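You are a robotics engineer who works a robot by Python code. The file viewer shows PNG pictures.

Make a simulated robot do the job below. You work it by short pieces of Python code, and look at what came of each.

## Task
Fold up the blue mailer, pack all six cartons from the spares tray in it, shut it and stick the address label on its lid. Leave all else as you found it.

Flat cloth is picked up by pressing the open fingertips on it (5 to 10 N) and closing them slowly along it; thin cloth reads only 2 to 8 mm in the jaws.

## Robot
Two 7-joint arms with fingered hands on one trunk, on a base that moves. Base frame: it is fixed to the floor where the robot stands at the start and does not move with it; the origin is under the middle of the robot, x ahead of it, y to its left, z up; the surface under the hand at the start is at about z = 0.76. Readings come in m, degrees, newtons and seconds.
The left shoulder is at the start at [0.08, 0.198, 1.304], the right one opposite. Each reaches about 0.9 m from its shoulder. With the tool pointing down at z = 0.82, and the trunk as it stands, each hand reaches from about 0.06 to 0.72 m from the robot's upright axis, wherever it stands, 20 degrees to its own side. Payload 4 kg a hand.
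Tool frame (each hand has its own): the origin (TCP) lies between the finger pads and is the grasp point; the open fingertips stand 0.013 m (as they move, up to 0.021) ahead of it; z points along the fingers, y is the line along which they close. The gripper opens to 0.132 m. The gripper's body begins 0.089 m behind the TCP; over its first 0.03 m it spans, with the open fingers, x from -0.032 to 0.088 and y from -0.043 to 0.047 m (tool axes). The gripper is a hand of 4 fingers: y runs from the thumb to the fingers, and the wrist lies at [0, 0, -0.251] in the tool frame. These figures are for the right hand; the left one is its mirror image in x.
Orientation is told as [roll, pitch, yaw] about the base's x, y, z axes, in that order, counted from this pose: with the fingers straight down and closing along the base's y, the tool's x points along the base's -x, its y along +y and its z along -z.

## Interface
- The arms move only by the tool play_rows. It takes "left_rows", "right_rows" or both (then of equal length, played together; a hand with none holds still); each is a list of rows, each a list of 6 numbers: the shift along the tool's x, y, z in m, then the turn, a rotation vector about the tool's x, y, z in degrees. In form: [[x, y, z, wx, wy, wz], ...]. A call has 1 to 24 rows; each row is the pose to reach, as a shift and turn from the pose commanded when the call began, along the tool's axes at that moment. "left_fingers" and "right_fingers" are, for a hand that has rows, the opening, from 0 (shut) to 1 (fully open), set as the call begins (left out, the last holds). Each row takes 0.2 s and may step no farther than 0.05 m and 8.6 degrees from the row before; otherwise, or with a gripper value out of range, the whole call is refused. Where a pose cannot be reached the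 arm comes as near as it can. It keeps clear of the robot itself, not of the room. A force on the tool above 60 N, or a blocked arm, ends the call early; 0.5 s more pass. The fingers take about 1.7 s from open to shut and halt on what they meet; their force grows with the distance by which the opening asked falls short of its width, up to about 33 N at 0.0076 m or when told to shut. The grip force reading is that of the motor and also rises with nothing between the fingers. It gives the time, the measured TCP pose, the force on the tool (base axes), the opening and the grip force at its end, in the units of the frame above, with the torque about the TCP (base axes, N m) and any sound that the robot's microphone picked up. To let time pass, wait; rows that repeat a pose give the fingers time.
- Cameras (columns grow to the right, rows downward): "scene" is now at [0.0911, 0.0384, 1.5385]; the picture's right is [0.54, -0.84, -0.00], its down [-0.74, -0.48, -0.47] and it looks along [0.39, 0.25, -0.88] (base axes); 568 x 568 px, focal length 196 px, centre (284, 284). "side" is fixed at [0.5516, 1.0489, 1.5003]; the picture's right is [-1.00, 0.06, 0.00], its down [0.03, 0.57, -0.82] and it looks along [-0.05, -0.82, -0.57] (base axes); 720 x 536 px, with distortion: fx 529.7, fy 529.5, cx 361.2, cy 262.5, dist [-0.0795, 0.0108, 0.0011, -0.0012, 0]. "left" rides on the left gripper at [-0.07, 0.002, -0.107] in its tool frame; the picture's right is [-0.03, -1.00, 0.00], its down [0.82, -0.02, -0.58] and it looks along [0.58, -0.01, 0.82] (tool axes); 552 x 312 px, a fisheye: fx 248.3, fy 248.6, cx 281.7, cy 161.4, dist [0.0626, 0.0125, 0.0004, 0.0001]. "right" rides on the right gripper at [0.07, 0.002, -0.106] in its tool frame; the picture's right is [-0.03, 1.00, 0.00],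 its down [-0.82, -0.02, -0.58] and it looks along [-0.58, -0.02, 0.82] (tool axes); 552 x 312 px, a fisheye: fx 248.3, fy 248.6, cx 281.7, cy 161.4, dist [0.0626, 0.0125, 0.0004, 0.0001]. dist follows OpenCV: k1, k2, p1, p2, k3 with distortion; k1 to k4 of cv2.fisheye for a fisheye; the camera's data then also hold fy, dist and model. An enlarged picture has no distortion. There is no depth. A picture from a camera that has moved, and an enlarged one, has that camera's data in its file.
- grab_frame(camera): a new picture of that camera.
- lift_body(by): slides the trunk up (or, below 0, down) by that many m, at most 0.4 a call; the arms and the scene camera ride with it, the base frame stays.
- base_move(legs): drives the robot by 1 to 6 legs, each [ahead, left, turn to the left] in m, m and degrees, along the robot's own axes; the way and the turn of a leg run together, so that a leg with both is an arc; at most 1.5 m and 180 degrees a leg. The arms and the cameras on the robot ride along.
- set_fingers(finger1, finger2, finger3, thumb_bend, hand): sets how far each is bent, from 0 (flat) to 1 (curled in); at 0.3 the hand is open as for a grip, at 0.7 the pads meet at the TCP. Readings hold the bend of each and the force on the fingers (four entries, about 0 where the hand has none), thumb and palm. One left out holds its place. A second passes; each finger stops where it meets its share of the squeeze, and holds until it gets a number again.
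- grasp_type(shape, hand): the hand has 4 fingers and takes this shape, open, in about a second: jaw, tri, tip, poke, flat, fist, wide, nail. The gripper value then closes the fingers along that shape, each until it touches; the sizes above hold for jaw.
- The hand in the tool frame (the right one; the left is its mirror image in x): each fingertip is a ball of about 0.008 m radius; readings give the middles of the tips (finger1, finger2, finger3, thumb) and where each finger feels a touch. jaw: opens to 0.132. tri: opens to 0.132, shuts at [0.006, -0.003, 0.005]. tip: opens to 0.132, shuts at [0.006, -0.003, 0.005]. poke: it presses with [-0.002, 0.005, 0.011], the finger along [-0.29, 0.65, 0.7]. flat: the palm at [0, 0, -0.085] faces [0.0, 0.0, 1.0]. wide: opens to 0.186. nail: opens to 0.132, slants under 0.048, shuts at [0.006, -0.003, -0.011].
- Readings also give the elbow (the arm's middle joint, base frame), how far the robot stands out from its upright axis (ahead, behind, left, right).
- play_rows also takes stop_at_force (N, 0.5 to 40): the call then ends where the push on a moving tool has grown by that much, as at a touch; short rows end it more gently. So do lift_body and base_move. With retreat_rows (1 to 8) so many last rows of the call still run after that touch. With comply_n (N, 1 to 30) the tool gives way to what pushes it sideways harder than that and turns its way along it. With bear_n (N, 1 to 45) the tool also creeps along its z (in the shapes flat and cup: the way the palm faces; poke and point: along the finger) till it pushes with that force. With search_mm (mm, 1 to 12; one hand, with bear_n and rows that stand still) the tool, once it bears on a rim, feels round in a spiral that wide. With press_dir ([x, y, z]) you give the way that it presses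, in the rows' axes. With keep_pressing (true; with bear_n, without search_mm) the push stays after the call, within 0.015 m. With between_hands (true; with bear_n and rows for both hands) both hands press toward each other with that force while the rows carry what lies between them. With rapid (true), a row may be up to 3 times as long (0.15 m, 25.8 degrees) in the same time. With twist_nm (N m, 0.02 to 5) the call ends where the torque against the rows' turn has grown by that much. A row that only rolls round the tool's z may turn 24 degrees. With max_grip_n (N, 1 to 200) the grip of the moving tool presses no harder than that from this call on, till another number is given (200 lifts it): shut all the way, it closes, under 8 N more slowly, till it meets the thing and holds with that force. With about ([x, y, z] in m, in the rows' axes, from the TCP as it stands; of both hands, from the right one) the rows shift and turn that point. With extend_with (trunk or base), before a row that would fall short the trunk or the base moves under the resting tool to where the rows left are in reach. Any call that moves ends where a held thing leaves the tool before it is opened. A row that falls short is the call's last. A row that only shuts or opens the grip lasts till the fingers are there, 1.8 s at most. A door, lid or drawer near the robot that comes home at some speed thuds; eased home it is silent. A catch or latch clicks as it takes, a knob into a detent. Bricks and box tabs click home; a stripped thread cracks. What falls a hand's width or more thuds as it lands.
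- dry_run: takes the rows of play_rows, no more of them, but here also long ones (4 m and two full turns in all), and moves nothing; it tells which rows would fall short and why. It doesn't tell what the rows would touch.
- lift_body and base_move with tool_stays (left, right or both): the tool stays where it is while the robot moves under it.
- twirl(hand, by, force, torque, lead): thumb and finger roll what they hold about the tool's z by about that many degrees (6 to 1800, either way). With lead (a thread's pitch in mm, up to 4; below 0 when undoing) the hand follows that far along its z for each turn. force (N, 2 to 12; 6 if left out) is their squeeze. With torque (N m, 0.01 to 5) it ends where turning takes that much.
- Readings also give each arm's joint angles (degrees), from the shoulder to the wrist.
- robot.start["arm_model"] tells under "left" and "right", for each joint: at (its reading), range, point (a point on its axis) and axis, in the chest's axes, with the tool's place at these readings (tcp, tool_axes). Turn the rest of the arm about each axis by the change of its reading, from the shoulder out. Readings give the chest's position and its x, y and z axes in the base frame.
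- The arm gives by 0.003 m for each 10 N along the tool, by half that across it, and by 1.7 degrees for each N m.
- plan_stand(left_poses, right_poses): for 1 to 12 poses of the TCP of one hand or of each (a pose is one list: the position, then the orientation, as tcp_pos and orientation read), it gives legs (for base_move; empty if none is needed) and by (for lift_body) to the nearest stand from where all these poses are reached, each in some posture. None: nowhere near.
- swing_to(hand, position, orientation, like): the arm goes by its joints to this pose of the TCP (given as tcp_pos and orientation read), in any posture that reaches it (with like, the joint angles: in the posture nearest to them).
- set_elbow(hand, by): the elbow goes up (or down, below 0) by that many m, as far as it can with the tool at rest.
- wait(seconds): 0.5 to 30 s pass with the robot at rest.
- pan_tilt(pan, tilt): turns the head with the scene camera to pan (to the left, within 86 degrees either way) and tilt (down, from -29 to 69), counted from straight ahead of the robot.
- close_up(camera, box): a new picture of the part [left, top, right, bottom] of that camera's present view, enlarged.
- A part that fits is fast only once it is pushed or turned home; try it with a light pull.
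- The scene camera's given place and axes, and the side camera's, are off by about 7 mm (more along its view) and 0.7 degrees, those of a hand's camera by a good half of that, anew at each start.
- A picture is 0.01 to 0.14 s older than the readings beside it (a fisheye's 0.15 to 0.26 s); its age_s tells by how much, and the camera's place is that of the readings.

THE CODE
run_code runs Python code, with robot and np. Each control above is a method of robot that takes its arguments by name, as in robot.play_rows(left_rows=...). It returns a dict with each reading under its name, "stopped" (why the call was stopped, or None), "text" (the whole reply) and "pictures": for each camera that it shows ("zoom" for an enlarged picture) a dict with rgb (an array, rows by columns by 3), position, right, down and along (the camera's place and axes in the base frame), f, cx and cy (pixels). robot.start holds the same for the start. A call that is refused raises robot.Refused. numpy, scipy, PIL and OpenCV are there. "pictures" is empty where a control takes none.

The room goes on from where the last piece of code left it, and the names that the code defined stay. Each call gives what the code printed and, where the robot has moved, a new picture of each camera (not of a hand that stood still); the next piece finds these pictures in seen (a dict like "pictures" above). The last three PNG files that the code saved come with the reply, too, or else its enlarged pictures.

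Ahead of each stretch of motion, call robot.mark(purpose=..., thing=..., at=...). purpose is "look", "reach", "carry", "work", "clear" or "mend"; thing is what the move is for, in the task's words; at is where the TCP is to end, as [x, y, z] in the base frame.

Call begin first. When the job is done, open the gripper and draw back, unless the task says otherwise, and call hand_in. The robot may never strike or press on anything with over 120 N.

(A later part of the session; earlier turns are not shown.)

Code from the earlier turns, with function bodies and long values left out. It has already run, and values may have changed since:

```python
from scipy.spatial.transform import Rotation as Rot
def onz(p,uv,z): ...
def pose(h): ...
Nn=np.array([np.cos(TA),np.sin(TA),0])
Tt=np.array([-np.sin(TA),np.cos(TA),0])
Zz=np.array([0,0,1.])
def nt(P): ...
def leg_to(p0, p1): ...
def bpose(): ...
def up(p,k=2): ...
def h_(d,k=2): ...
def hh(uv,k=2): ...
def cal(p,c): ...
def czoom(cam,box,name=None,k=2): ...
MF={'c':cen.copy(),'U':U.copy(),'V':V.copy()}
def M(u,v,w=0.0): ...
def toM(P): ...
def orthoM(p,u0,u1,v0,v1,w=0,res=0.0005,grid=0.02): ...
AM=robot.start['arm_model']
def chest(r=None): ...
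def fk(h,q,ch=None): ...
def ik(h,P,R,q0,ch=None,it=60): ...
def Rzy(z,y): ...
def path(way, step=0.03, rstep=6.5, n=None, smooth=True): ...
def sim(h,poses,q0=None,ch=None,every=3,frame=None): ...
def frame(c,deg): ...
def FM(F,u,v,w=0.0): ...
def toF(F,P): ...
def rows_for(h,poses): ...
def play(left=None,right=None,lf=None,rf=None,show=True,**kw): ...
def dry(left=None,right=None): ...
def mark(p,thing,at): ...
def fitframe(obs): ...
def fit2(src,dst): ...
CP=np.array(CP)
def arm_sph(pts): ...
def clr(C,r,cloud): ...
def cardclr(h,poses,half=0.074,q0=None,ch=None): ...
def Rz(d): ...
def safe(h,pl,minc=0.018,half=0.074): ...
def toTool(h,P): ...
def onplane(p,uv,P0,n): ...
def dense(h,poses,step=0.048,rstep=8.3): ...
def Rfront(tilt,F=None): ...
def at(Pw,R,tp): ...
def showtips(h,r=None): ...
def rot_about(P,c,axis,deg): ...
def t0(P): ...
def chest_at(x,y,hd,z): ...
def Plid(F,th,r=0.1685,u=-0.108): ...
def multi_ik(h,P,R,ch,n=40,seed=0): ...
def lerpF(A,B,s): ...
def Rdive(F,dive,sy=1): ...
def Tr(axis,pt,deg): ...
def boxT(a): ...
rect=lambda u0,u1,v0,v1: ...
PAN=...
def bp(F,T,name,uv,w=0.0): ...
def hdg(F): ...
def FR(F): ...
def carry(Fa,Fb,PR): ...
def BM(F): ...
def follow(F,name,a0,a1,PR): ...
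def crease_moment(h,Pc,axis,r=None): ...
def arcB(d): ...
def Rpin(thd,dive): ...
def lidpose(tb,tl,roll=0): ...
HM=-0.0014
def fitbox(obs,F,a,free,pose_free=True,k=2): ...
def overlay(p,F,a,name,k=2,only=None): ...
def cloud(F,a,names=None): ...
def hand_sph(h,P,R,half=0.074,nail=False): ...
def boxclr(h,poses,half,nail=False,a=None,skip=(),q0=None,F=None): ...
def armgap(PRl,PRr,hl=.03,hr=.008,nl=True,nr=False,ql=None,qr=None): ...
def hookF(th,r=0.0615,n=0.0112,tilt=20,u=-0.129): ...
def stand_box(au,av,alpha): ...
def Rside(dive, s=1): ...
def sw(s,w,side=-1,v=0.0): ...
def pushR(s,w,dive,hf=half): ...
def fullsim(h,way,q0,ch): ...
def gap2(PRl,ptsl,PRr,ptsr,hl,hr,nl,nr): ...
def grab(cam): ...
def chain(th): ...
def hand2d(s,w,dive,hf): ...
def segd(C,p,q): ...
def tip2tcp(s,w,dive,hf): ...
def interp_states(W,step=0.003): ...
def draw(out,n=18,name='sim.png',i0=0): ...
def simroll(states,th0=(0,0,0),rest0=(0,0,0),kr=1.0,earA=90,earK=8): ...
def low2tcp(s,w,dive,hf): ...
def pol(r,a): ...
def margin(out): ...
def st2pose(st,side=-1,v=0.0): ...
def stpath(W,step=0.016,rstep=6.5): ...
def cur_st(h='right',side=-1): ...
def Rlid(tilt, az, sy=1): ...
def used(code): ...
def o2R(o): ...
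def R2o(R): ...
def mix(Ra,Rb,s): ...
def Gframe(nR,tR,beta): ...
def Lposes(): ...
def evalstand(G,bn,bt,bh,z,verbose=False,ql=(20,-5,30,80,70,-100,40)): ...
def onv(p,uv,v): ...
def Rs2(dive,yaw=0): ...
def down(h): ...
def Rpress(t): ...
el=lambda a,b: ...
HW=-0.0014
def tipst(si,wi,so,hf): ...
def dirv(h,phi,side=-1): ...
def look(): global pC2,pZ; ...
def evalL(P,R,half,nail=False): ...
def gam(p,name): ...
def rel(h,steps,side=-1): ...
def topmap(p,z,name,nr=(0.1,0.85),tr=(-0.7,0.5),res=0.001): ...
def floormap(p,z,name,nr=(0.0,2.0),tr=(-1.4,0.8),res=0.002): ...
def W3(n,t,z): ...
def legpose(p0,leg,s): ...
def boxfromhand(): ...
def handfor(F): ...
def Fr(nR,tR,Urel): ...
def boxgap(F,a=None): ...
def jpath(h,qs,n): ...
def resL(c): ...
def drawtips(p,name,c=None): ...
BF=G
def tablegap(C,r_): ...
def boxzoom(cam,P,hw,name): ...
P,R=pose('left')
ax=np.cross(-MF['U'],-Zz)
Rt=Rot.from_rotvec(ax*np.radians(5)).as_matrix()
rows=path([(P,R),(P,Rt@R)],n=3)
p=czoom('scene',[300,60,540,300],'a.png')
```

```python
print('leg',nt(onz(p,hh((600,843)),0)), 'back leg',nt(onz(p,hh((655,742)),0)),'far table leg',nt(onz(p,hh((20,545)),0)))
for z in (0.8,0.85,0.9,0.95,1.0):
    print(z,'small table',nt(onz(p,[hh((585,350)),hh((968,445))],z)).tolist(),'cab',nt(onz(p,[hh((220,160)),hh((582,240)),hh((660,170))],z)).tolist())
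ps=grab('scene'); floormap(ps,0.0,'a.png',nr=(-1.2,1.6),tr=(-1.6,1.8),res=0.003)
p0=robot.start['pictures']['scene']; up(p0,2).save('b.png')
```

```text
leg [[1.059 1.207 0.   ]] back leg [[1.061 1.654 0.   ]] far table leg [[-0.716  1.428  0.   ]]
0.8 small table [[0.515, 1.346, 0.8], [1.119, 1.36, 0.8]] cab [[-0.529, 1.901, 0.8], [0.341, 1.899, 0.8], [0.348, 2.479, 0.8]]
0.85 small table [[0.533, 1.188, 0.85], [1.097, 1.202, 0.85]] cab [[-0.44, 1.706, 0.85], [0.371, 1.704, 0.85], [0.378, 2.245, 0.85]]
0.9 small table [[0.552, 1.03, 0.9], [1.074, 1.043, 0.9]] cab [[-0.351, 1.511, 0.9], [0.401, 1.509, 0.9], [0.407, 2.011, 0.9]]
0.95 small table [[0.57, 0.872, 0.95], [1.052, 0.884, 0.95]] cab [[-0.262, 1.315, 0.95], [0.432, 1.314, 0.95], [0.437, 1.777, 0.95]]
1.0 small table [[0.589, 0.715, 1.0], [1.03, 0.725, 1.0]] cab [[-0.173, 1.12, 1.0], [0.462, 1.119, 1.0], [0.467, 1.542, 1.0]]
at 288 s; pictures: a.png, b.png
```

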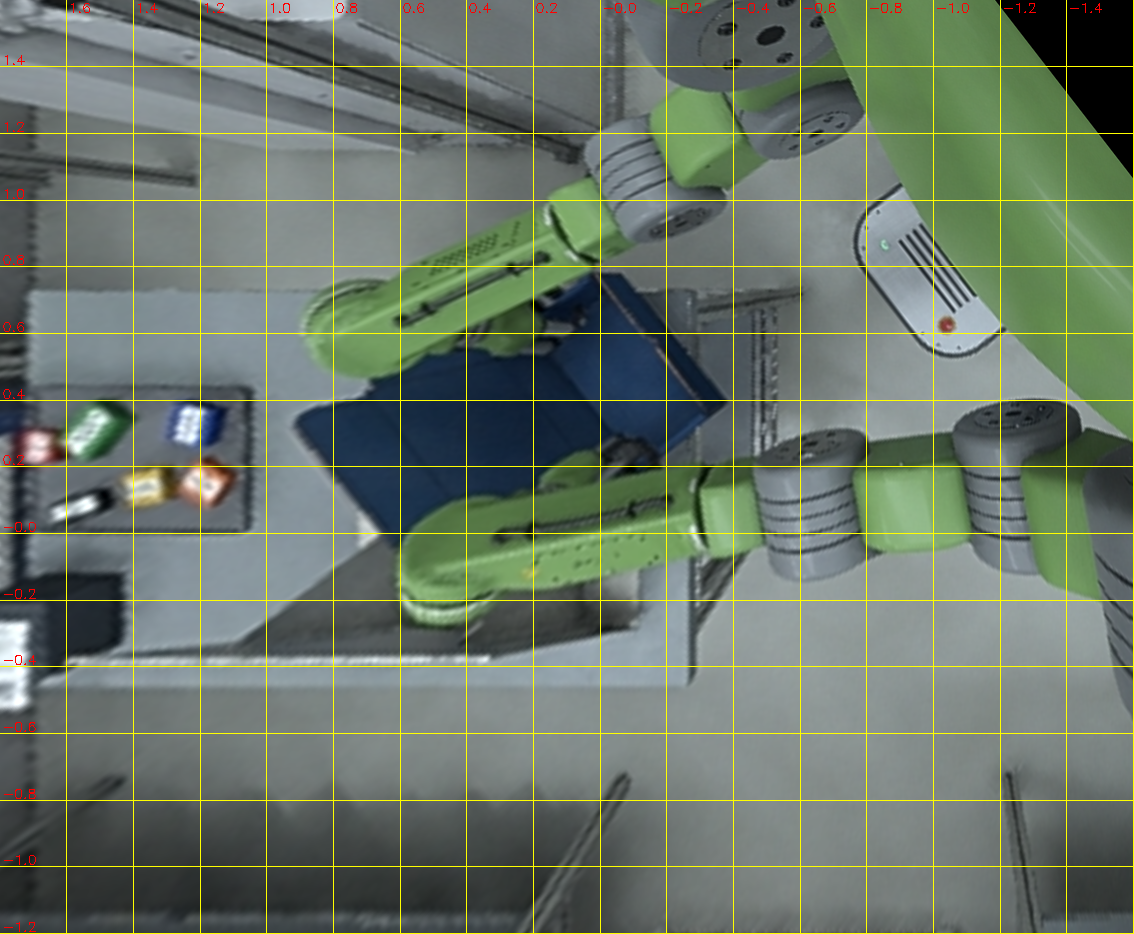

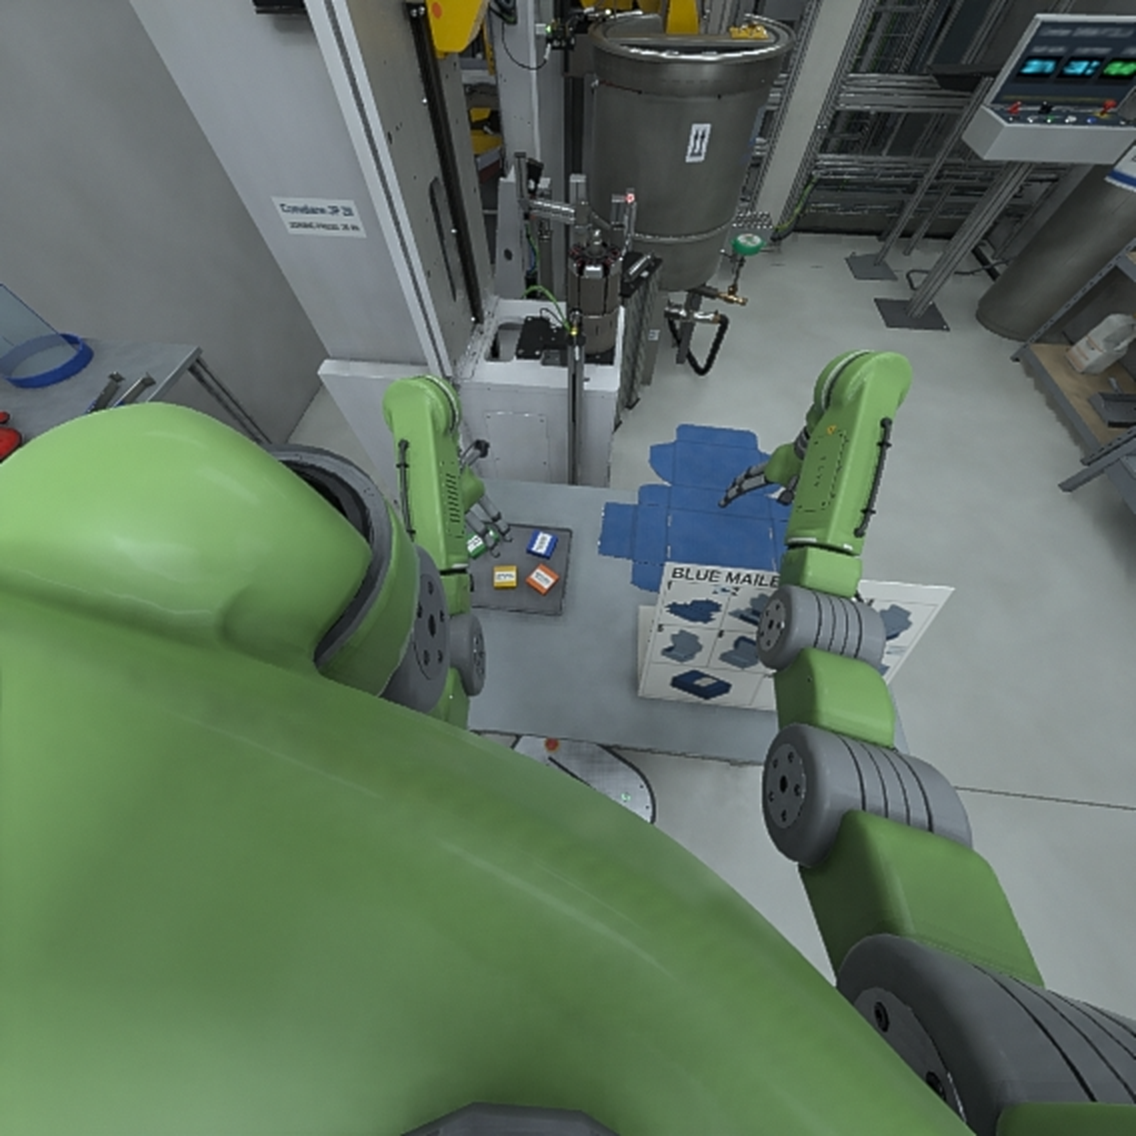

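```python
up(robot.start['pictures']['side'],2).save('a.png')
p=czoom('side',[180,280,660,536],'b.png')
p1=czoom('scene',[220,210,360,440],'c.png')
for h in ('left','right'):
    print(h,AM[h]['range'],np.round(AM[h]['point'],3).tolist(),AM[h]['at'])
```

```text
left [[-107.0, 107.0], [-66.0, 124.0], [-26.0, 95.0], [2.0, 147.0], [-164.0, 164.0], [-164.0, 164.0], [-172.0, 172.0]] [[0.077, 0.196, 0.1], [0.077, 0.196, 0.0], [-0.006, 0.128, -0.129], [0.112, 0.225, -0.209], [0.191, 0.29, -0.194], [0.332, 0.407, -0.096], [0.332, 0.407, -0.166]] [39.49, -39.78, 89.73, 68.12, 105.86, 163.86, 156.37]
right [[-107.0, 107.0], [-66.0, 124.0], [-26.0, 95.0], [2.0, 147.0], [-164.0, 164.0], [-164.0, 164.0], [-172.0, 172.0]] [[0.077, -0.199, 0.1], [0.077, -0.199, 0.0], [0.192, -0.165, -0.117], [0.35, -0.12, -0.17], [0.449, -0.092, -0.16], [0.629, -0.04, -0.07], [0.629, -0.04, -0.14]] [-16.06, 45.57, 14.32, 55.56, 114.08, 154.78, 40.16]
at 288 s; pictures: a.png, b.png, c.png
```

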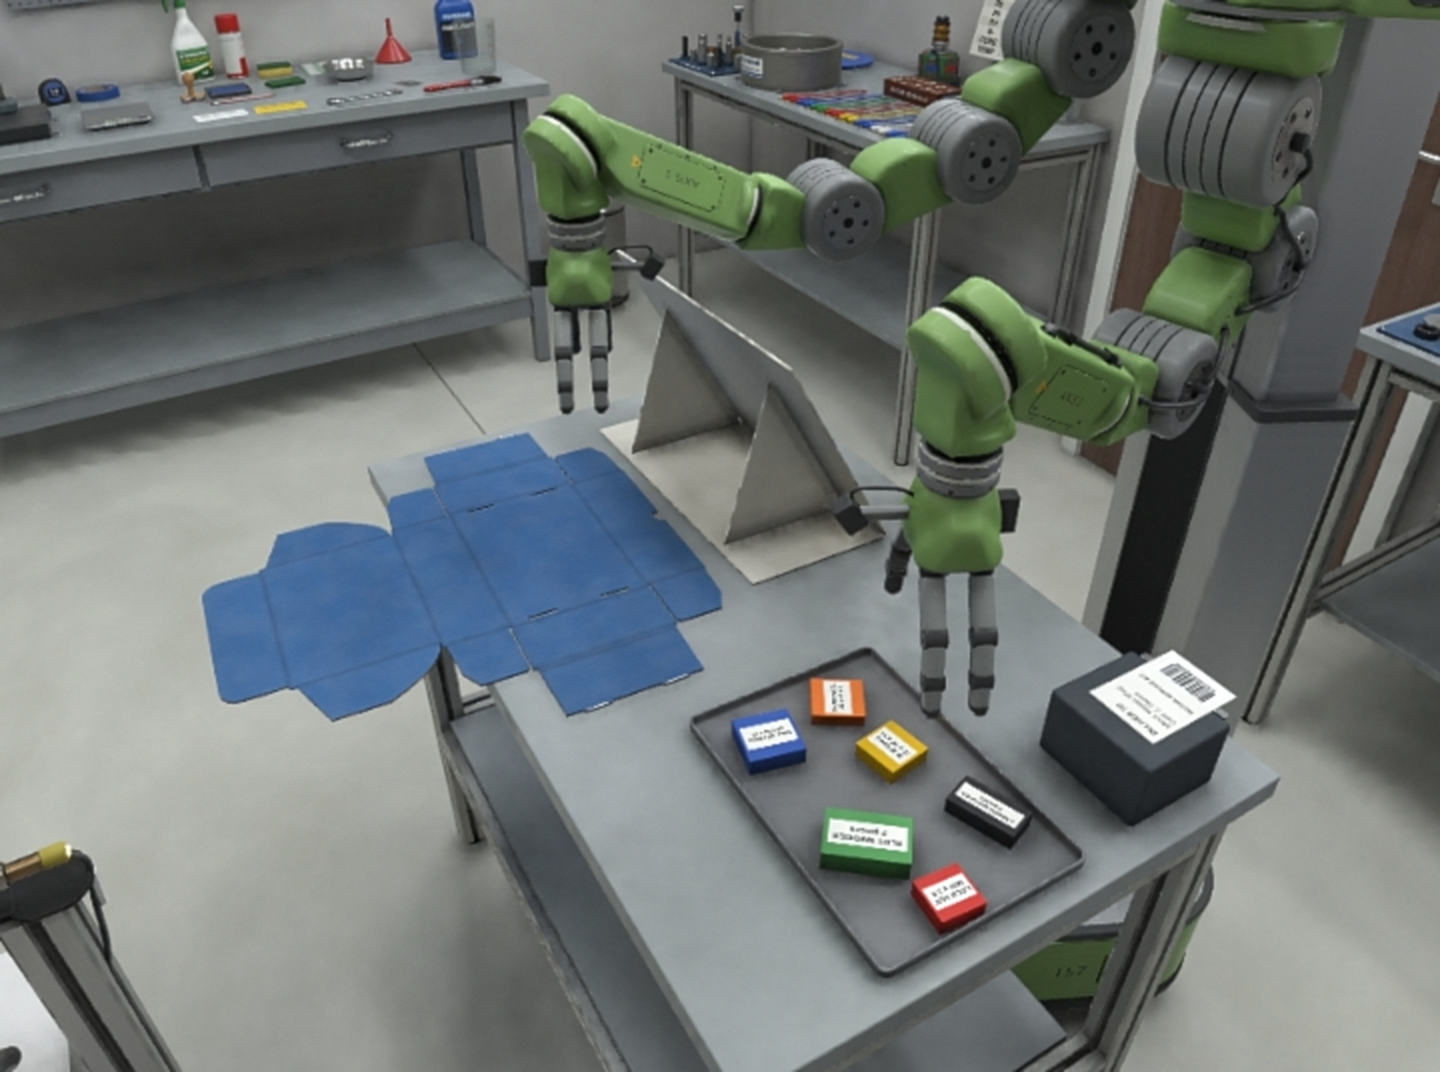

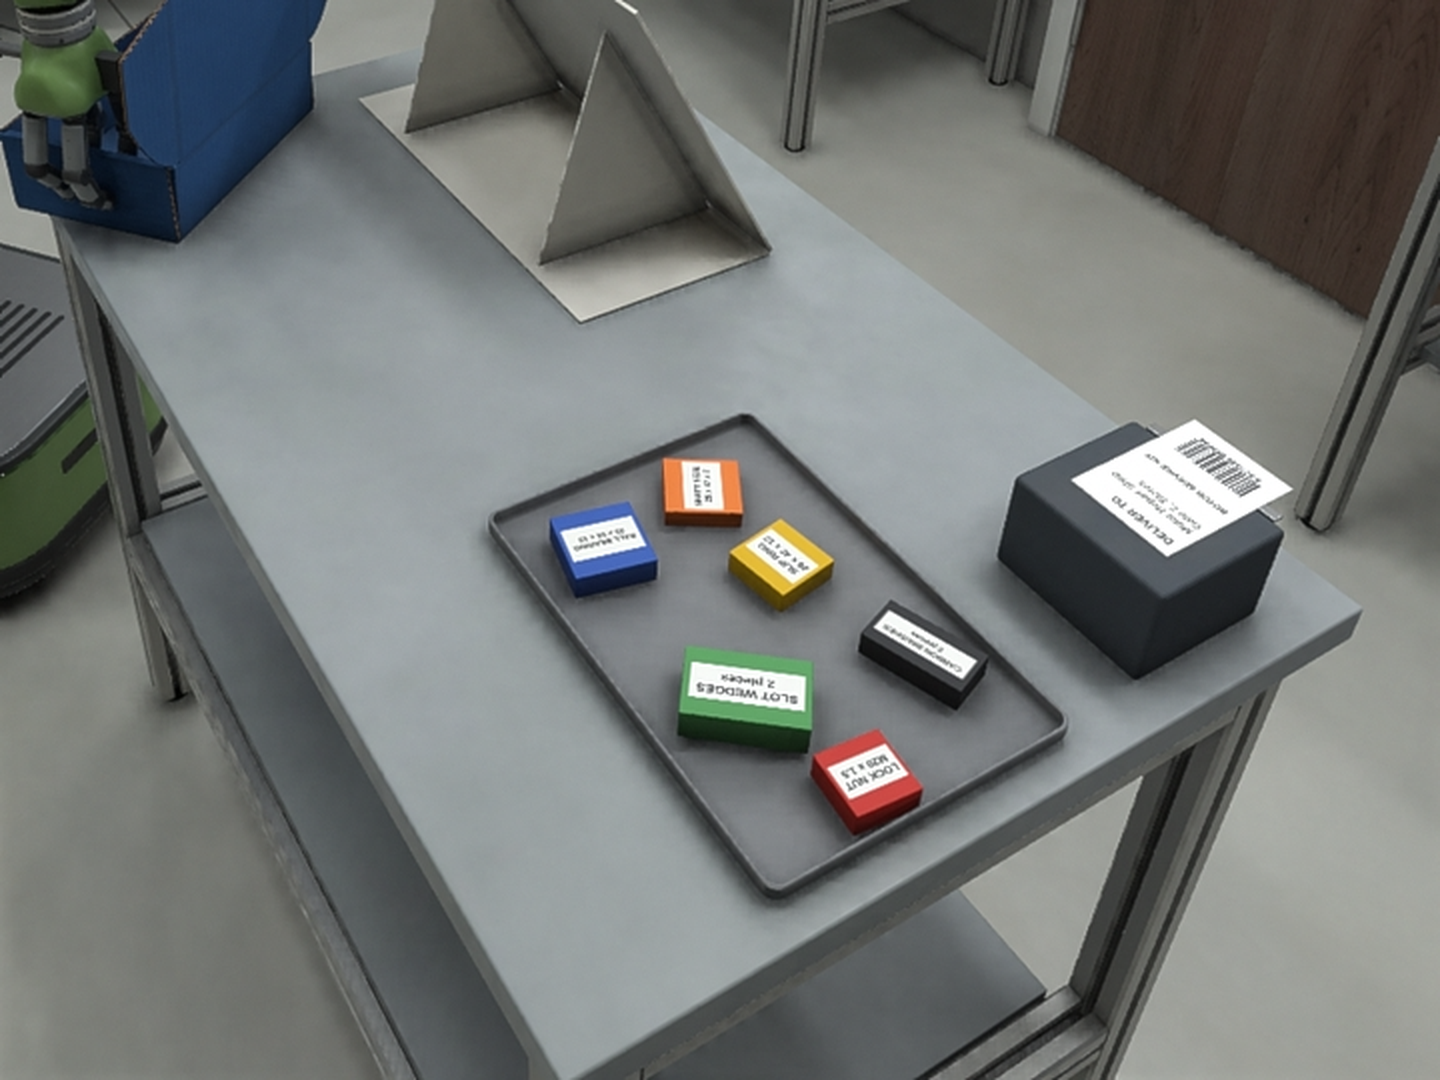

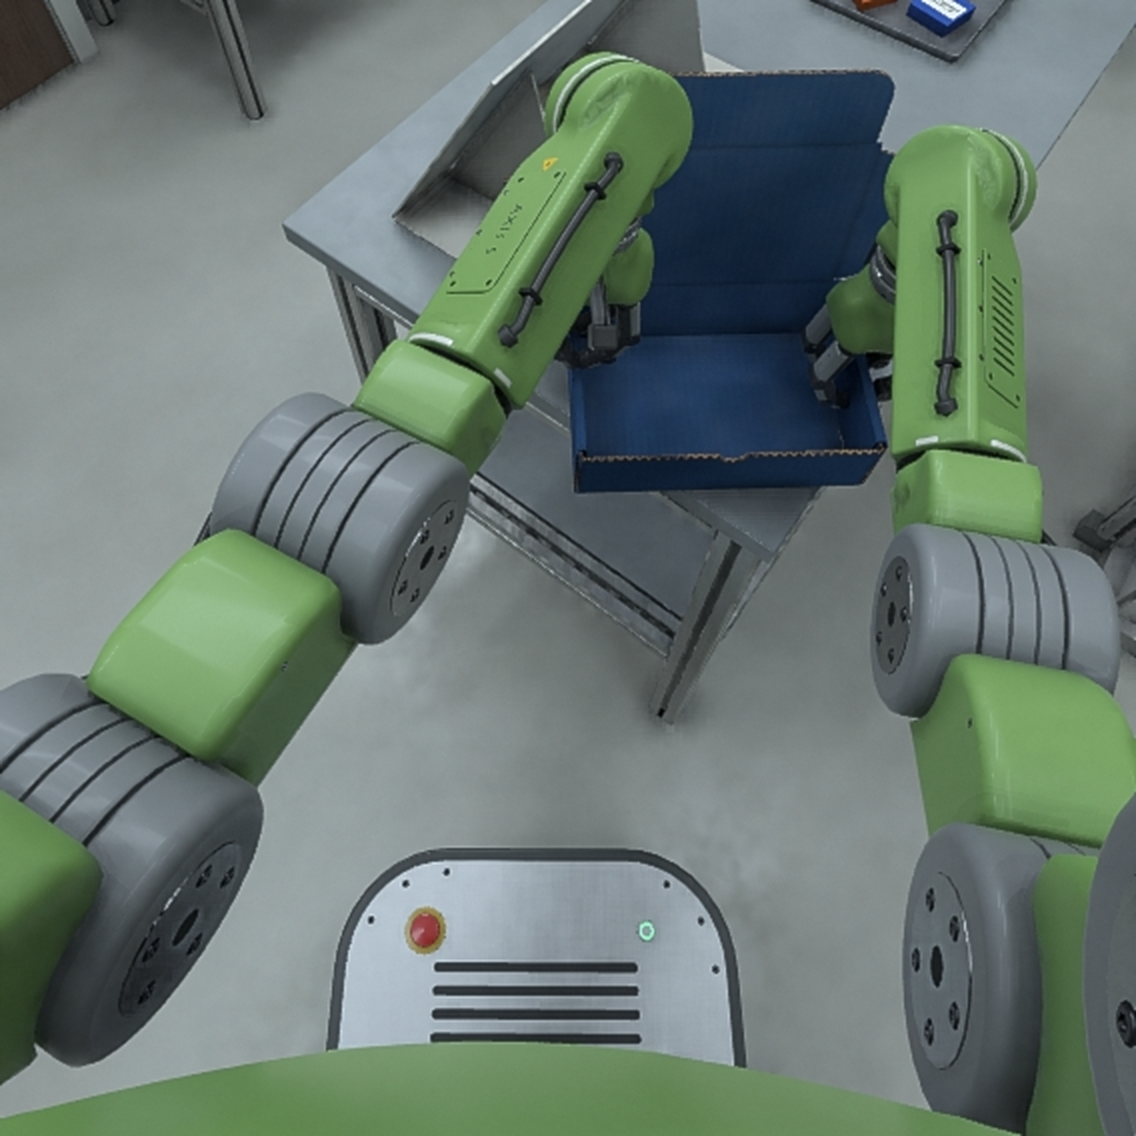

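```python
p2=czoom('side',[70,240,270,400],'a.png')
bx=bpose()
def toB(P,b=None):
    b=b or bpose(); d=np.atleast_2d(P)-np.array([b[0],b[1],0]); return np.round(d@Rz(b[2]),3)
for z in (0.2,0.25,0.3):
    print(z,toB(onz(p1,[hh(x) for x in [(535,848),(328,1045),(746,1045),(365,875),(705,875),(647,931)]],z)).tolist())
print('leg foot',nt(onz(p1,[hh((665,720))],0)))
```

```text
0.2 [[0.235, -0.003, 0.2], [0.033, 0.231, 0.2], [0.034, -0.243, 0.2], [0.205, 0.206, 0.2], [0.205, -0.212, 0.2], [0.146, -0.137, 0.2]]
0.25 [[0.23, -0.003, 0.25], [0.036, 0.222, 0.25], [0.037, -0.235, 0.25], [0.201, 0.198, 0.25], [0.201, -0.205, 0.25], [0.144, -0.133, 0.25]]
0.3 [[0.225, -0.004, 0.3], [0.038, 0.213, 0.3], [0.039, -0.226, 0.3], [0.196, 0.19, 0.3], [0.197, -0.197, 0.3], [0.142, -0.128, 0.3]]
leg foot [[ 0.735 -0.606  0.   ]]
at 288 s; pictures: a.png
```

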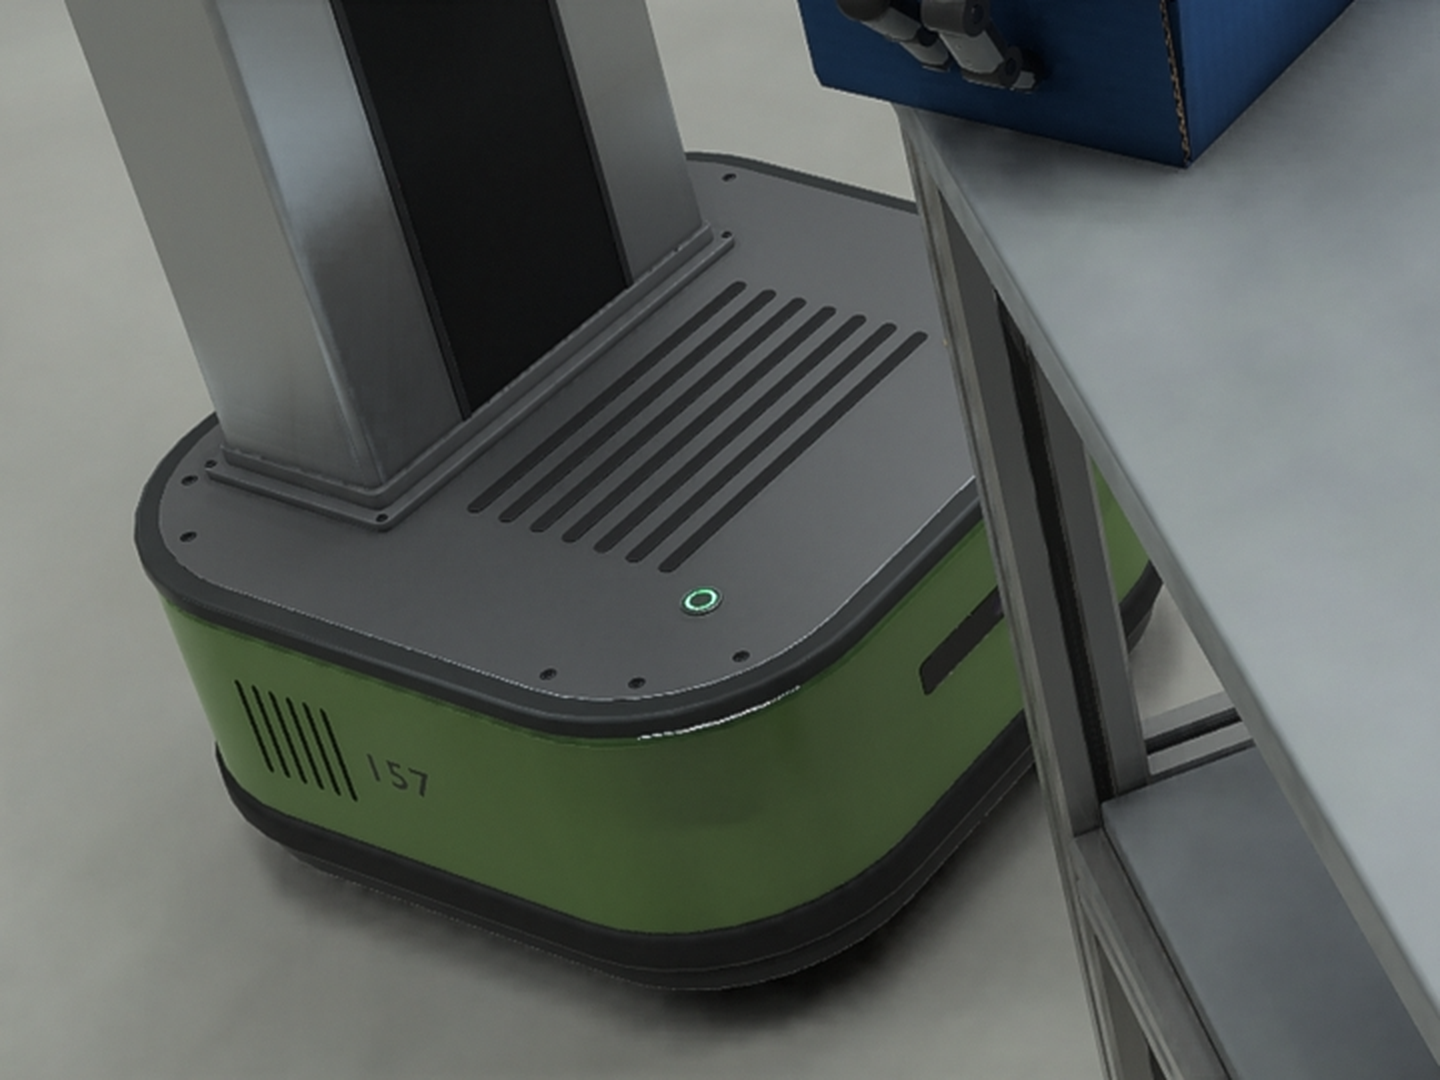

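```python
print(PAN); print(CP); print(HW,HM)
pS=robot.start['pictures']['side']; pS=cal(pS,'side') 
print('bench legs',nt(onz(pS,[hh((543,358)),hh((903,465)),hh((1253,722)),hh((615,305))],0)))
```

```text
{'base': [(-0.125, -0.0815), (0.125, -0.0815), (0.125, 0.0815), (-0.125, 0.0815)], 'front': [(-0.123, -0.157), (0.123, -0.157), (0.123, -0.0815), (-0.123, -0.0815)], 'back': [(-0.123, 0.0815), (0.123, 0.0815), (0.123, 0.157), (-0.123, 0.157)], 'lid': [(-0.115, 0.157), (0.115, 0.157), (0.115, 0.317), (-0.115, 0.317)], 'tuck': [(-0.11, 0.317), (-0.11, 0.365), (-0.104, 0.379), (-0.09, 0.385), (0.09, 0.385), (0.104, 0.379), (0.11, 0.365), (0.11, 0.317)], 'eBL': [(0.122, 0.085), (0.196, 0.085), (0.2, 0.089), (0.2, 0.139), (0.175, 0.151), (0.122, 0.1545)], 'eFL': [(0.122, -0.085), (0.196, -0.085), (0.2, -0.089), (0.2, -0.139), (0.175, -0.151), (0.122, -0.1545)], 'dL': [(0.114, 0.159), (0.128, 0.163), (0.143, 0.172), (0.16, 0.192), (0.181, 0.228), (0.181, 0.287), (0.114, 0.31)], 'AL': [(0.125, -0.083), (0.201, -0.083), (0.201, 0.083), (0.125, 0.083)], 'BL': [(0.201, -0.079), (0.2076, -0.079), (0.2076, 0.079), (0.201, 0.079)], 'CL': [(0.207, -0.079), (0.2806, -0.0757), (0.2806, 0.0757), (0.207, 0.079)], 'eBR': [(-0.122, 0.085), (-0.196, 0.085), (-0.2, 0.089), (-0.2, 0.139), (-0.175, 0.151), (-0.122, 0.1545)], 'eFR': [(-0.122, -0.085), (-0.196, -0.085), (-0.2, -0.089), (-0.2, -0.139), (-0.175, -0.151), (-0.122, -0.1545)], 'dR': [(-0.114, 0.159), (-0.128, 0.163), (-0.143, 0.172), (-0.16, 0.192), (-0.181, 0.228), (-0.181, 0.287), (-0.114, 0.31)], 'AR': [(-0.125, -0.083), (-0.201, -0.083), (-0.201, 0.083), (-0.125, 0.083)], 'BR': [(-0.201, -0.079), (-0.207, -0.079), (-0.207, 0.079), (-0.201, 0.079)], 'CR': [(-0.207, -0.079), (-0.2806, -0.0757), (-0.2806, 0.0757), (-0.207, 0.079)]}
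[[ 0.60359893 -0.30591616  1.0255    ]
 [ 0.59856254 -0.30816887  1.01646552]
 [ 0.59352614 -0.31042158  1.00743103]
 ...
 [ 0.43970567 -0.01771667  0.96975   ]
 [ 0.43761373 -0.01865236  0.979125  ]
 [ 0.43552179 -0.01958805  0.9885    ]]
-0.0014 -0.0014
bench legs [[-0.126 -2.355  0.   ]
 [-0.724 -1.219  0.   ]
 [-0.72  -0.068  0.   ]
 [-0.522 -2.64   0.   ]]
at 288 s; pictures: none, as the robot has not moved
```

```python
P,R=pose('left')
mark('reach','mailer side wall',M(0.125,0.02,0.045))
Rv=Rzy(-Zz,-MF['U']) if R[:,1]@MF['U']<0 else Rzy(-Zz,MF['U'])
r=play(left=[(P+0.012*Zz,mix(R,Rv,.4)),(P+0.02*Zz,mix(R,Rv,.8)),(P+0.021*Zz,Rv),(P+0.021*Zz,Rv)],lf=0.18); showtips('left')
q2=boxzoom('right',M(0.122,0.043,0),22,'z2.png')
q=boxzoom('left',M(0.127,0.02,0.077),50,'z3.png')
```

```text
t 289.5 stopped: None | base [1.2321, -0.5767, 154.4] chest z 1.2909
  left [0.7432, -0.3048, 0.8506] [-0.9, -1.1, -22.3] F [-0.8, -1.3, -1.3] open 0.0326 grip 0.0 ff [0.0, 0.0, 0.0, 0.0, 0.0, 0.0] elbow [0.9356, -0.5386, 1.1035] q [-25.7, 20.2, 47.8, 28.6, 41.2, -120.9, -19.6]
  right [0.8588, -0.0819, 0.7999] [1.8, -0.2, 157.7] F [1.4, -3.8, 10.9] open 0.0119 grip 24.8 ff [24.0, 24.3, 24.8, 0.0, 20.7, 0.0] elbow [1.11, -0.2606, 1.0535] q [11.0, 4.2, 49.7, 42.6, 42.2, -119.2, -63.6]
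  TEXT: left joints allow a turn about the tool's z of: [160.0, -200.0] | stops so far: 3
  tips [[0.1065, 0.0033, 0.0817], [0.1067, 0.0395, 0.0813], [0.1567, 0.0396, 0.0819], [0.156, 0.003, 0.0818]] F(uvw) [ 1.5  0.2 -1.3] ff [0.0, 0.0, 0.0, 0.0, 0.0, 0.0]
at 290 s; pictures: scene, left, side, z2.png, z3.png
```

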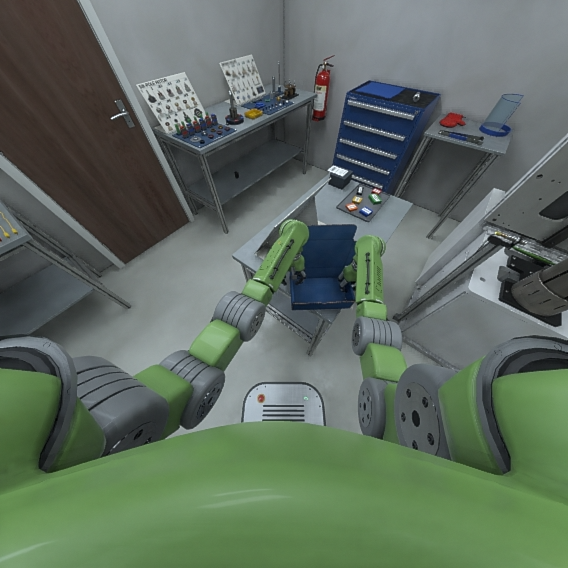

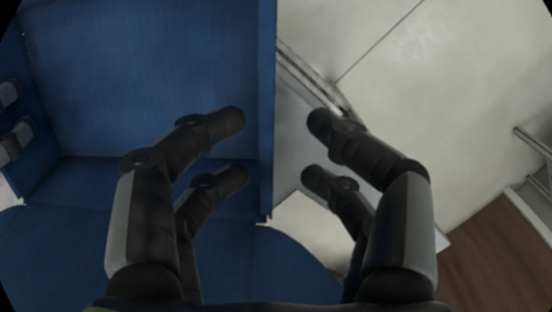

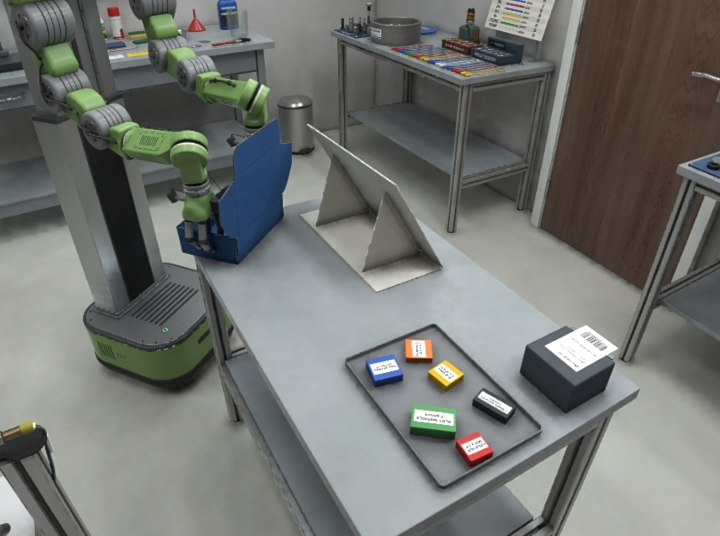

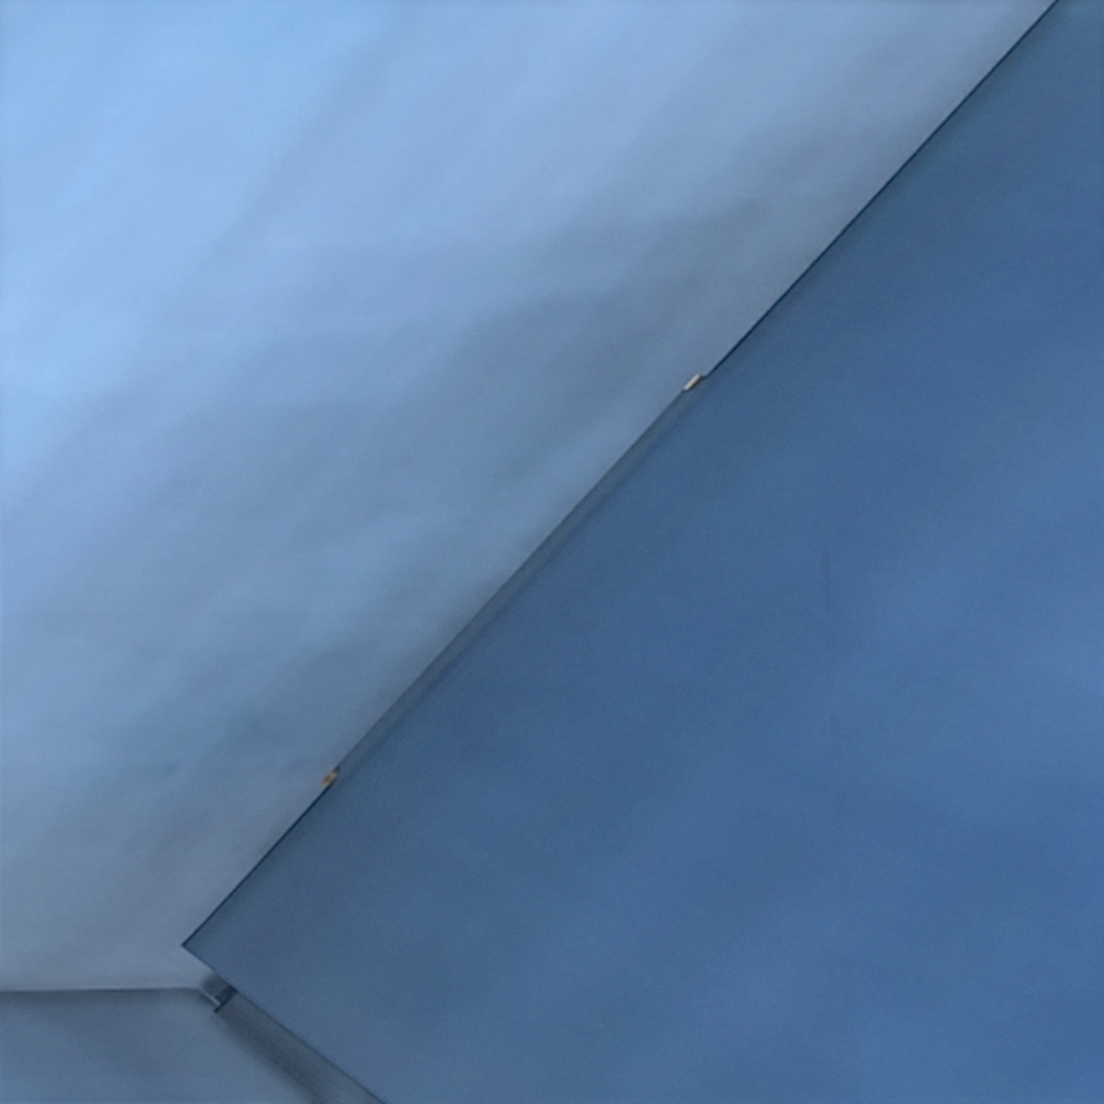

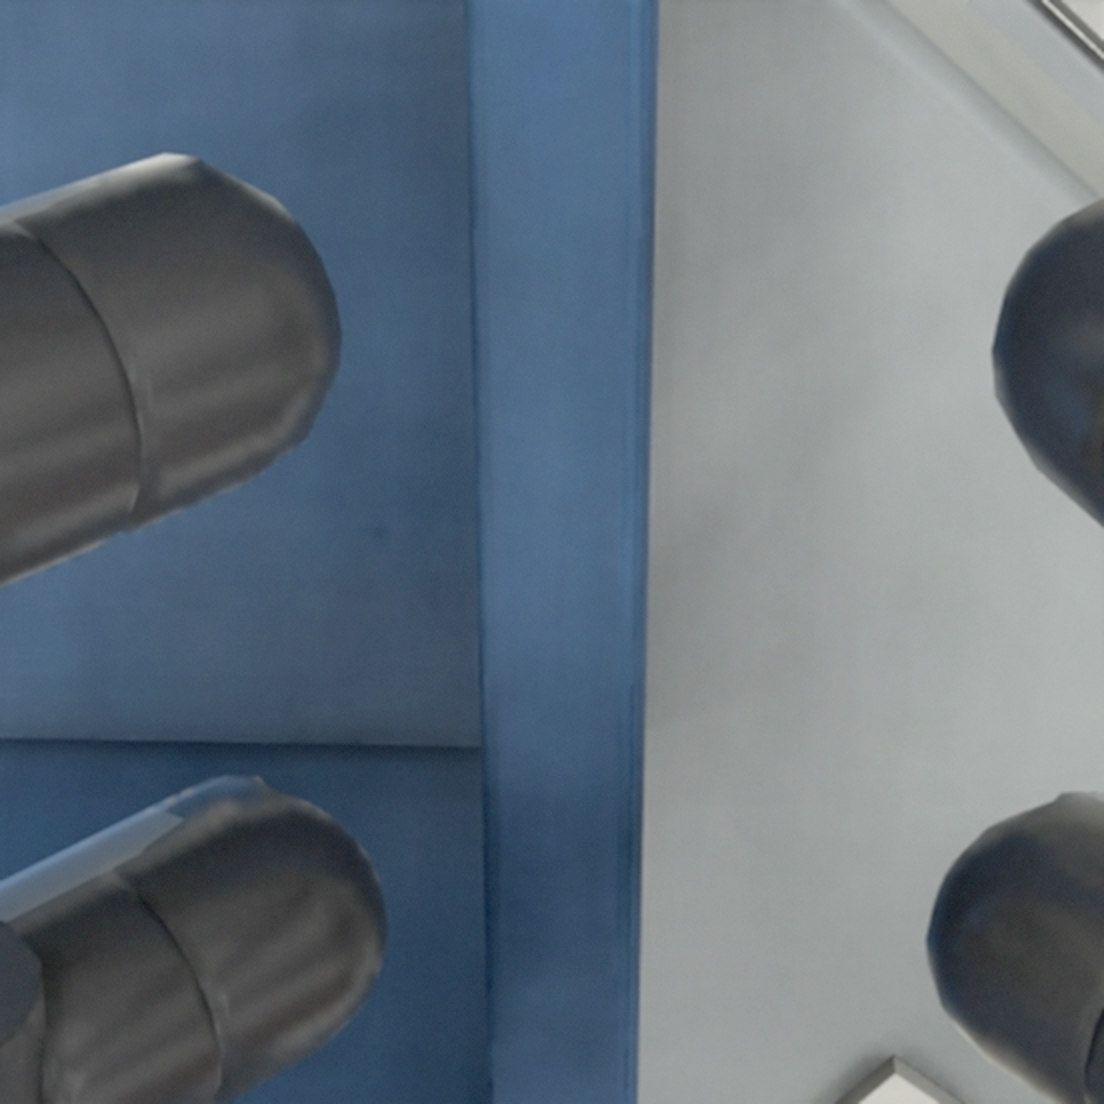

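```python
print('spine',toM(onz(q,[hh((478,400)),hh((650,400))],0.7635+0.0755)))
b=bpose(); print('box in base',toB(BF['c']),'U rel hdg',hdg(BF)-b[2])
def tb(b): P=np.array([b[0],b[1],0]); return (round(P@Nn,3),round(P@Tt,3),round((b[2]-26.8+180)%360-180,1))
print(tb(b))
# base outline (rounded rectangle), load outline in robot axes
th=np.linspace(0,2*np.pi,48,endpoint=False)
BO=np.array([[ (0.14 if np.cos(a)>0 else -0.175)+0.1*np.cos(a), 0.135*np.sign(np.sin(a)+1e-9)+0.1*np.sin(a)] for a in th]+[[0.24,y] for y in np.linspace(-.135,.135,7)]+[[-0.275,y] for y in np.linspace(-.135,.135,7)]+[[x,s*0.235] for x in np.linspace(-.175,.14,8) for s in(-1,1)])
def loadout(dx,dy=0): return np.array([[dx+0.11,dy+y] for y in np.linspace(-.185,.185,9)]+[[dx+x,dy+s*0.17] for x in np.linspace(-.09,.09,4) for s in(-1,1)]+[[x,s*0.38] for x in np.linspace(-.05,.25,5) for s in(-1,1)])
RECT={'table':(0.16,0.76,-0.622,0.375),'bench1':(-1.3,-0.68,-0.1,1.47),'bench2':(-1.3,-0.68,-2.6,-1.18),'wb':(-0.2,1.8,-3,-2.3),'cab':(-0.3,1.12,1.12,1.8),'mach':(1.08,2,-0.08,0.7),'doorwall':(-2,-1.15,-3,3)}
def rd(P,r): return np.linalg.norm(P-np.clip(P,[r[0],r[2]],[r[1],r[3]]),axis=1).min()
def routecheck(W,dx,dy=0):
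    legs=[]; LO=loadout(dx,dy)
    for a,c in zip(W[:-1],W[1:]):
        leg=leg_to(a,c); legs.append(leg); d={}
        for s in np.linspace(0,1,25):
            p_=legpose(a,leg,s); R2=Rz(p_[2])[:2,:2]
            B_=BO@R2.T+p_[:2]; L_=LO@R2.T+p_[:2]
            for k,r_ in RECT.items():
                d['B-'+k]=min(d.get('B-'+k,9),rd(B_,r_))
                if k!='table': d['L-'+k]=min(d.get('L-'+k,9),rd(L_,r_))
            d['L-card']=min(d.get('L-card',9),rd(L_,(0.30,0.442,-0.556,-0.13)))
        print(np.round(leg,3),'len %.2f'%np.hypot(*leg[:2]),{k:round(v,3) for k,v in d.items() if v<0.2})
    return legs
W=[tb(b),(0.15,-1.17,130),(-0.22,-0.6,88),(-0.24,0.2,70),(0.255,0.66,-90)]
legs=routecheck(W,0.43)
W=[tb(b),(-0.05,-1.05,100),(-0.24,0.3,55),(0.255,0.66,-90)]
legs=routecheck(W,0.43)
```

```text
spine [[0.12244609 0.01116081 0.0755    ]
 [0.1313629  0.01095683 0.0755    ]]
box in base [[ 0.543 -0.166  0.764]] U rel hdg -267.22782902153153
(np.float64(0.84), np.float64(-1.07), 127.6)
[0.354 0.6   2.4  ] len 0.70 {'B-table': np.float64(0.165), 'L-card': np.float64(0.006)}
[  0.674   0.168 -42.   ] len 0.70 {'B-table': np.float64(0.1), 'L-card': np.float64(0.105)}
[  0.785   0.173 -18.   ] len 0.80 {'B-table': np.float64(0.125), 'B-bench1': np.float64(0.145), 'L-bench1': np.float64(0.036), 'L-card': np.float64(0.132)}
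[   0.578    0.764 -160.   ] len 0.96 {'B-table': np.float64(0.045), 'B-bench1': np.float64(0.064), 'L-bench1': np.float64(0.058), 'B-cab': np.float64(0.07), 'L-cab': np.float64(0.064)}
[  0.381   0.814 -27.6  ] len 0.90 {'B-table': np.float64(0.172), 'L-card': np.float64(0.0)}
[  1.31   0.49 -45.  ] len 1.40 {'B-table': np.float64(0.101), 'B-bench1': np.float64(0.093), 'L-bench1': np.float64(0.009), 'L-card': np.float64(0.088)}
[   0.483    0.653 -145.   ] len 0.81 {'B-table': np.float64(0.045), 'B-bench1': np.float64(0.102), 'L-bench1': np.float64(0.1), 'B-cab': np.float64(0.076), 'L-cab': np.float64(0.07)}
at 290 s; pictures: none, as the robot has not moved
```

```python
from scipy.optimize import minimize
RECT['cab']=(-0.3,1.12,1.17,1.8); RECT['table']=(0.17,0.75,-0.612,0.365)
def rcl(W,dx,dy=0,ns=14):
    LO=loadout(dx,dy); out=[]; L=0
    for j,(a,c) in enumerate(zip(W[:-1],W[1:])):
        leg=leg_to(a,c); L+=np.hypot(np.hypot(*leg[:2]),0.3*np.radians(leg[2]))
        for s in np.linspace(0,1,ns)[1:]:
            p_=legpose(a,leg,s); R2=Rz(p_[2])[:2,:2]; B_=BO@R2.T+p_[:2]; L_=LO@R2.T+p_[:2]
            d=[rd(B_,r_) for k,r_ in RECT.items()]+[rd(L_,r_) for k,r_ in RECT.items() if k!='table']+[rd(L_,(0.30,0.442,-0.556,-0.13))]
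            rem=np.hypot(p_[0]-W[-1][0],p_[1]-W[-1][1]); d[0]+=max(0,0.09-0.3*rem)
            out.append(min(d))
    return np.array(out),L
E_=(0.25,0.635,-90)
def cost(x):
    W=[tb(b)]+[(x[i],x[i+1],x[i+2]*100) for i in range(0,len(x),3)]+[E_]
    d,L=rcl(W,0.41); return L+150*np.sum(np.maximum(0.12-d,0)**2)
x0=np.array([0.1,-1.2,1.3,-0.24,-0.55,0.8,-0.24,0.42,0.3])
res=minimize(cost,x0,method='Powell',options=dict(maxfev=1500,xtol=3e-3,ftol=1e-3)); x=res.x
W=[tb(b)]+[(x[i],x[i+1],x[i+2]*100) for i in range(0,len(x),3)]+[E_]; print(np.round(W,3),res.fun); legs=routecheck(W,0.41)
```

```text
[[ 8.40000e-01 -1.07000e+00  1.27600e+02]
 [ 9.60000e-02 -1.42800e+00  1.15779e+02]
 [-1.79000e-01  7.40000e-02  7.47870e+01]
 [-2.33000e-01  3.90000e-01  2.62450e+01]
 [ 2.50000e-01  6.35000e-01 -9.00000e+01]] 4.621948479740498
[  0.086   0.823 -11.821] len 0.83 {'B-table': np.float64(0.187), 'L-card': np.float64(0.112)}
[  1.554   0.138 -40.991] len 1.56 {'B-table': np.float64(0.082), 'L-bench1': np.float64(0.092), 'L-card': np.float64(0.107)}
[  0.216   0.25  -48.542] len 0.33 {'B-table': np.float64(0.082), 'B-bench1': np.float64(0.114), 'L-bench1': np.float64(0.102), 'L-card': np.float64(0.137)}
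[   0.335    0.553 -116.245] len 0.65 {'B-table': np.float64(0.03), 'B-bench1': np.float64(0.131), 'B-cab': np.float64(0.169), 'L-cab': np.float64(0.174)}
at 290 s; pictures: none, as the robot has not moved
```

```python
x0=np.array([0.12,-1.28,1.22,-0.24,-0.3,0.72,-0.23,0.39,0.26])
res=minimize(cost,x0,method='Nelder-Mead',options=dict(maxfev=1500,xatol=2e-3,fatol=1e-3,adaptive=True)); x=res.x
W=[tb(b)]+[(x[i],x[i+1],x[i+2]*100) for i in range(0,len(x),3)]+[E_]; print(np.round(W,3).tolist(),res.fun); legs=routecheck(W,0.41); WR=W
P,R=pose('left')
tgt=M(0.1272,0.02,0.044)
r=play(left=path([(P,R),(tgt,Rv)],step=0.016),lf=0.14); showtips('left')
```

```text
[[0.84, -1.07, 127.6], [0.182, -1.332, 106.965], [-0.249, -0.177, 39.297], [-0.241, 0.322, 39.265], [0.25, 0.635, -90.0]] 3.729244242987589
[  0.069   0.709 -20.635] len 0.71 {'B-table': np.float64(0.187), 'L-card': np.float64(0.116)}
[  1.04    0.793 -67.668] len 1.31 {'B-table': np.float64(0.125), 'B-bench1': np.float64(0.126), 'L-bench1': np.float64(0.092), 'L-card': np.float64(0.103)}
[ 0.322  0.38  -0.032] len 0.50 {'B-table': np.float64(0.117), 'B-bench1': np.float64(0.112), 'L-bench1': np.float64(0.152), 'L-card': np.float64(0.112)}
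[   0.386    0.616 -129.265] len 0.73 {'B-table': np.float64(0.03), 'B-bench1': np.float64(0.117), 'L-bench1': np.float64(0.16), 'B-cab': np.float64(0.166), 'L-cab': np.float64(0.169)}
t 290.6 stopped: None | base [1.2322, -0.5766, 154.4] chest z 1.2911
  left [0.7474, -0.2997, 0.8078] [0.3, -0.2, -22.8] F [-0.3, 1.0, 0.5] open 0.0249 grip 0.1 ff [0.1, 0.0, 0.0, 0.1, 0.1, 0.0] elbow [0.9374, -0.5395, 1.0845] q [-25.9, 20.7, 41.2, 29.7, 36.9, -112.1, -24.7]
  right [0.8588, -0.0819, 0.7998] [1.7, -0.2, 157.6] F [1.4, -2.9, 12.8] open 0.012 grip 25.4 ff [24.2, 24.3, 25.0, 0.1, 21.1, 0.0] elbow [1.11, -0.2606, 1.0535] q [11.0, 4.4, 49.5, 42.5, 42.1, -119.1, -63.7]
  TEXT: left joints allow a turn about the tool's z of: [150.0, -200.0] | stops so far: 3
  tips [[0.1046, 0.0014, 0.0399], [0.1037, 0.0373, 0.04], [0.1455, 0.0377, 0.0378], [0.1471, 0.0017, 0.039]] F(uvw) [-0.8  0.7  0.5] ff [0.1, 0.0, 0.0, 0.1, 0.1, 0.0]
at 291 s; pictures: scene, left, side
```

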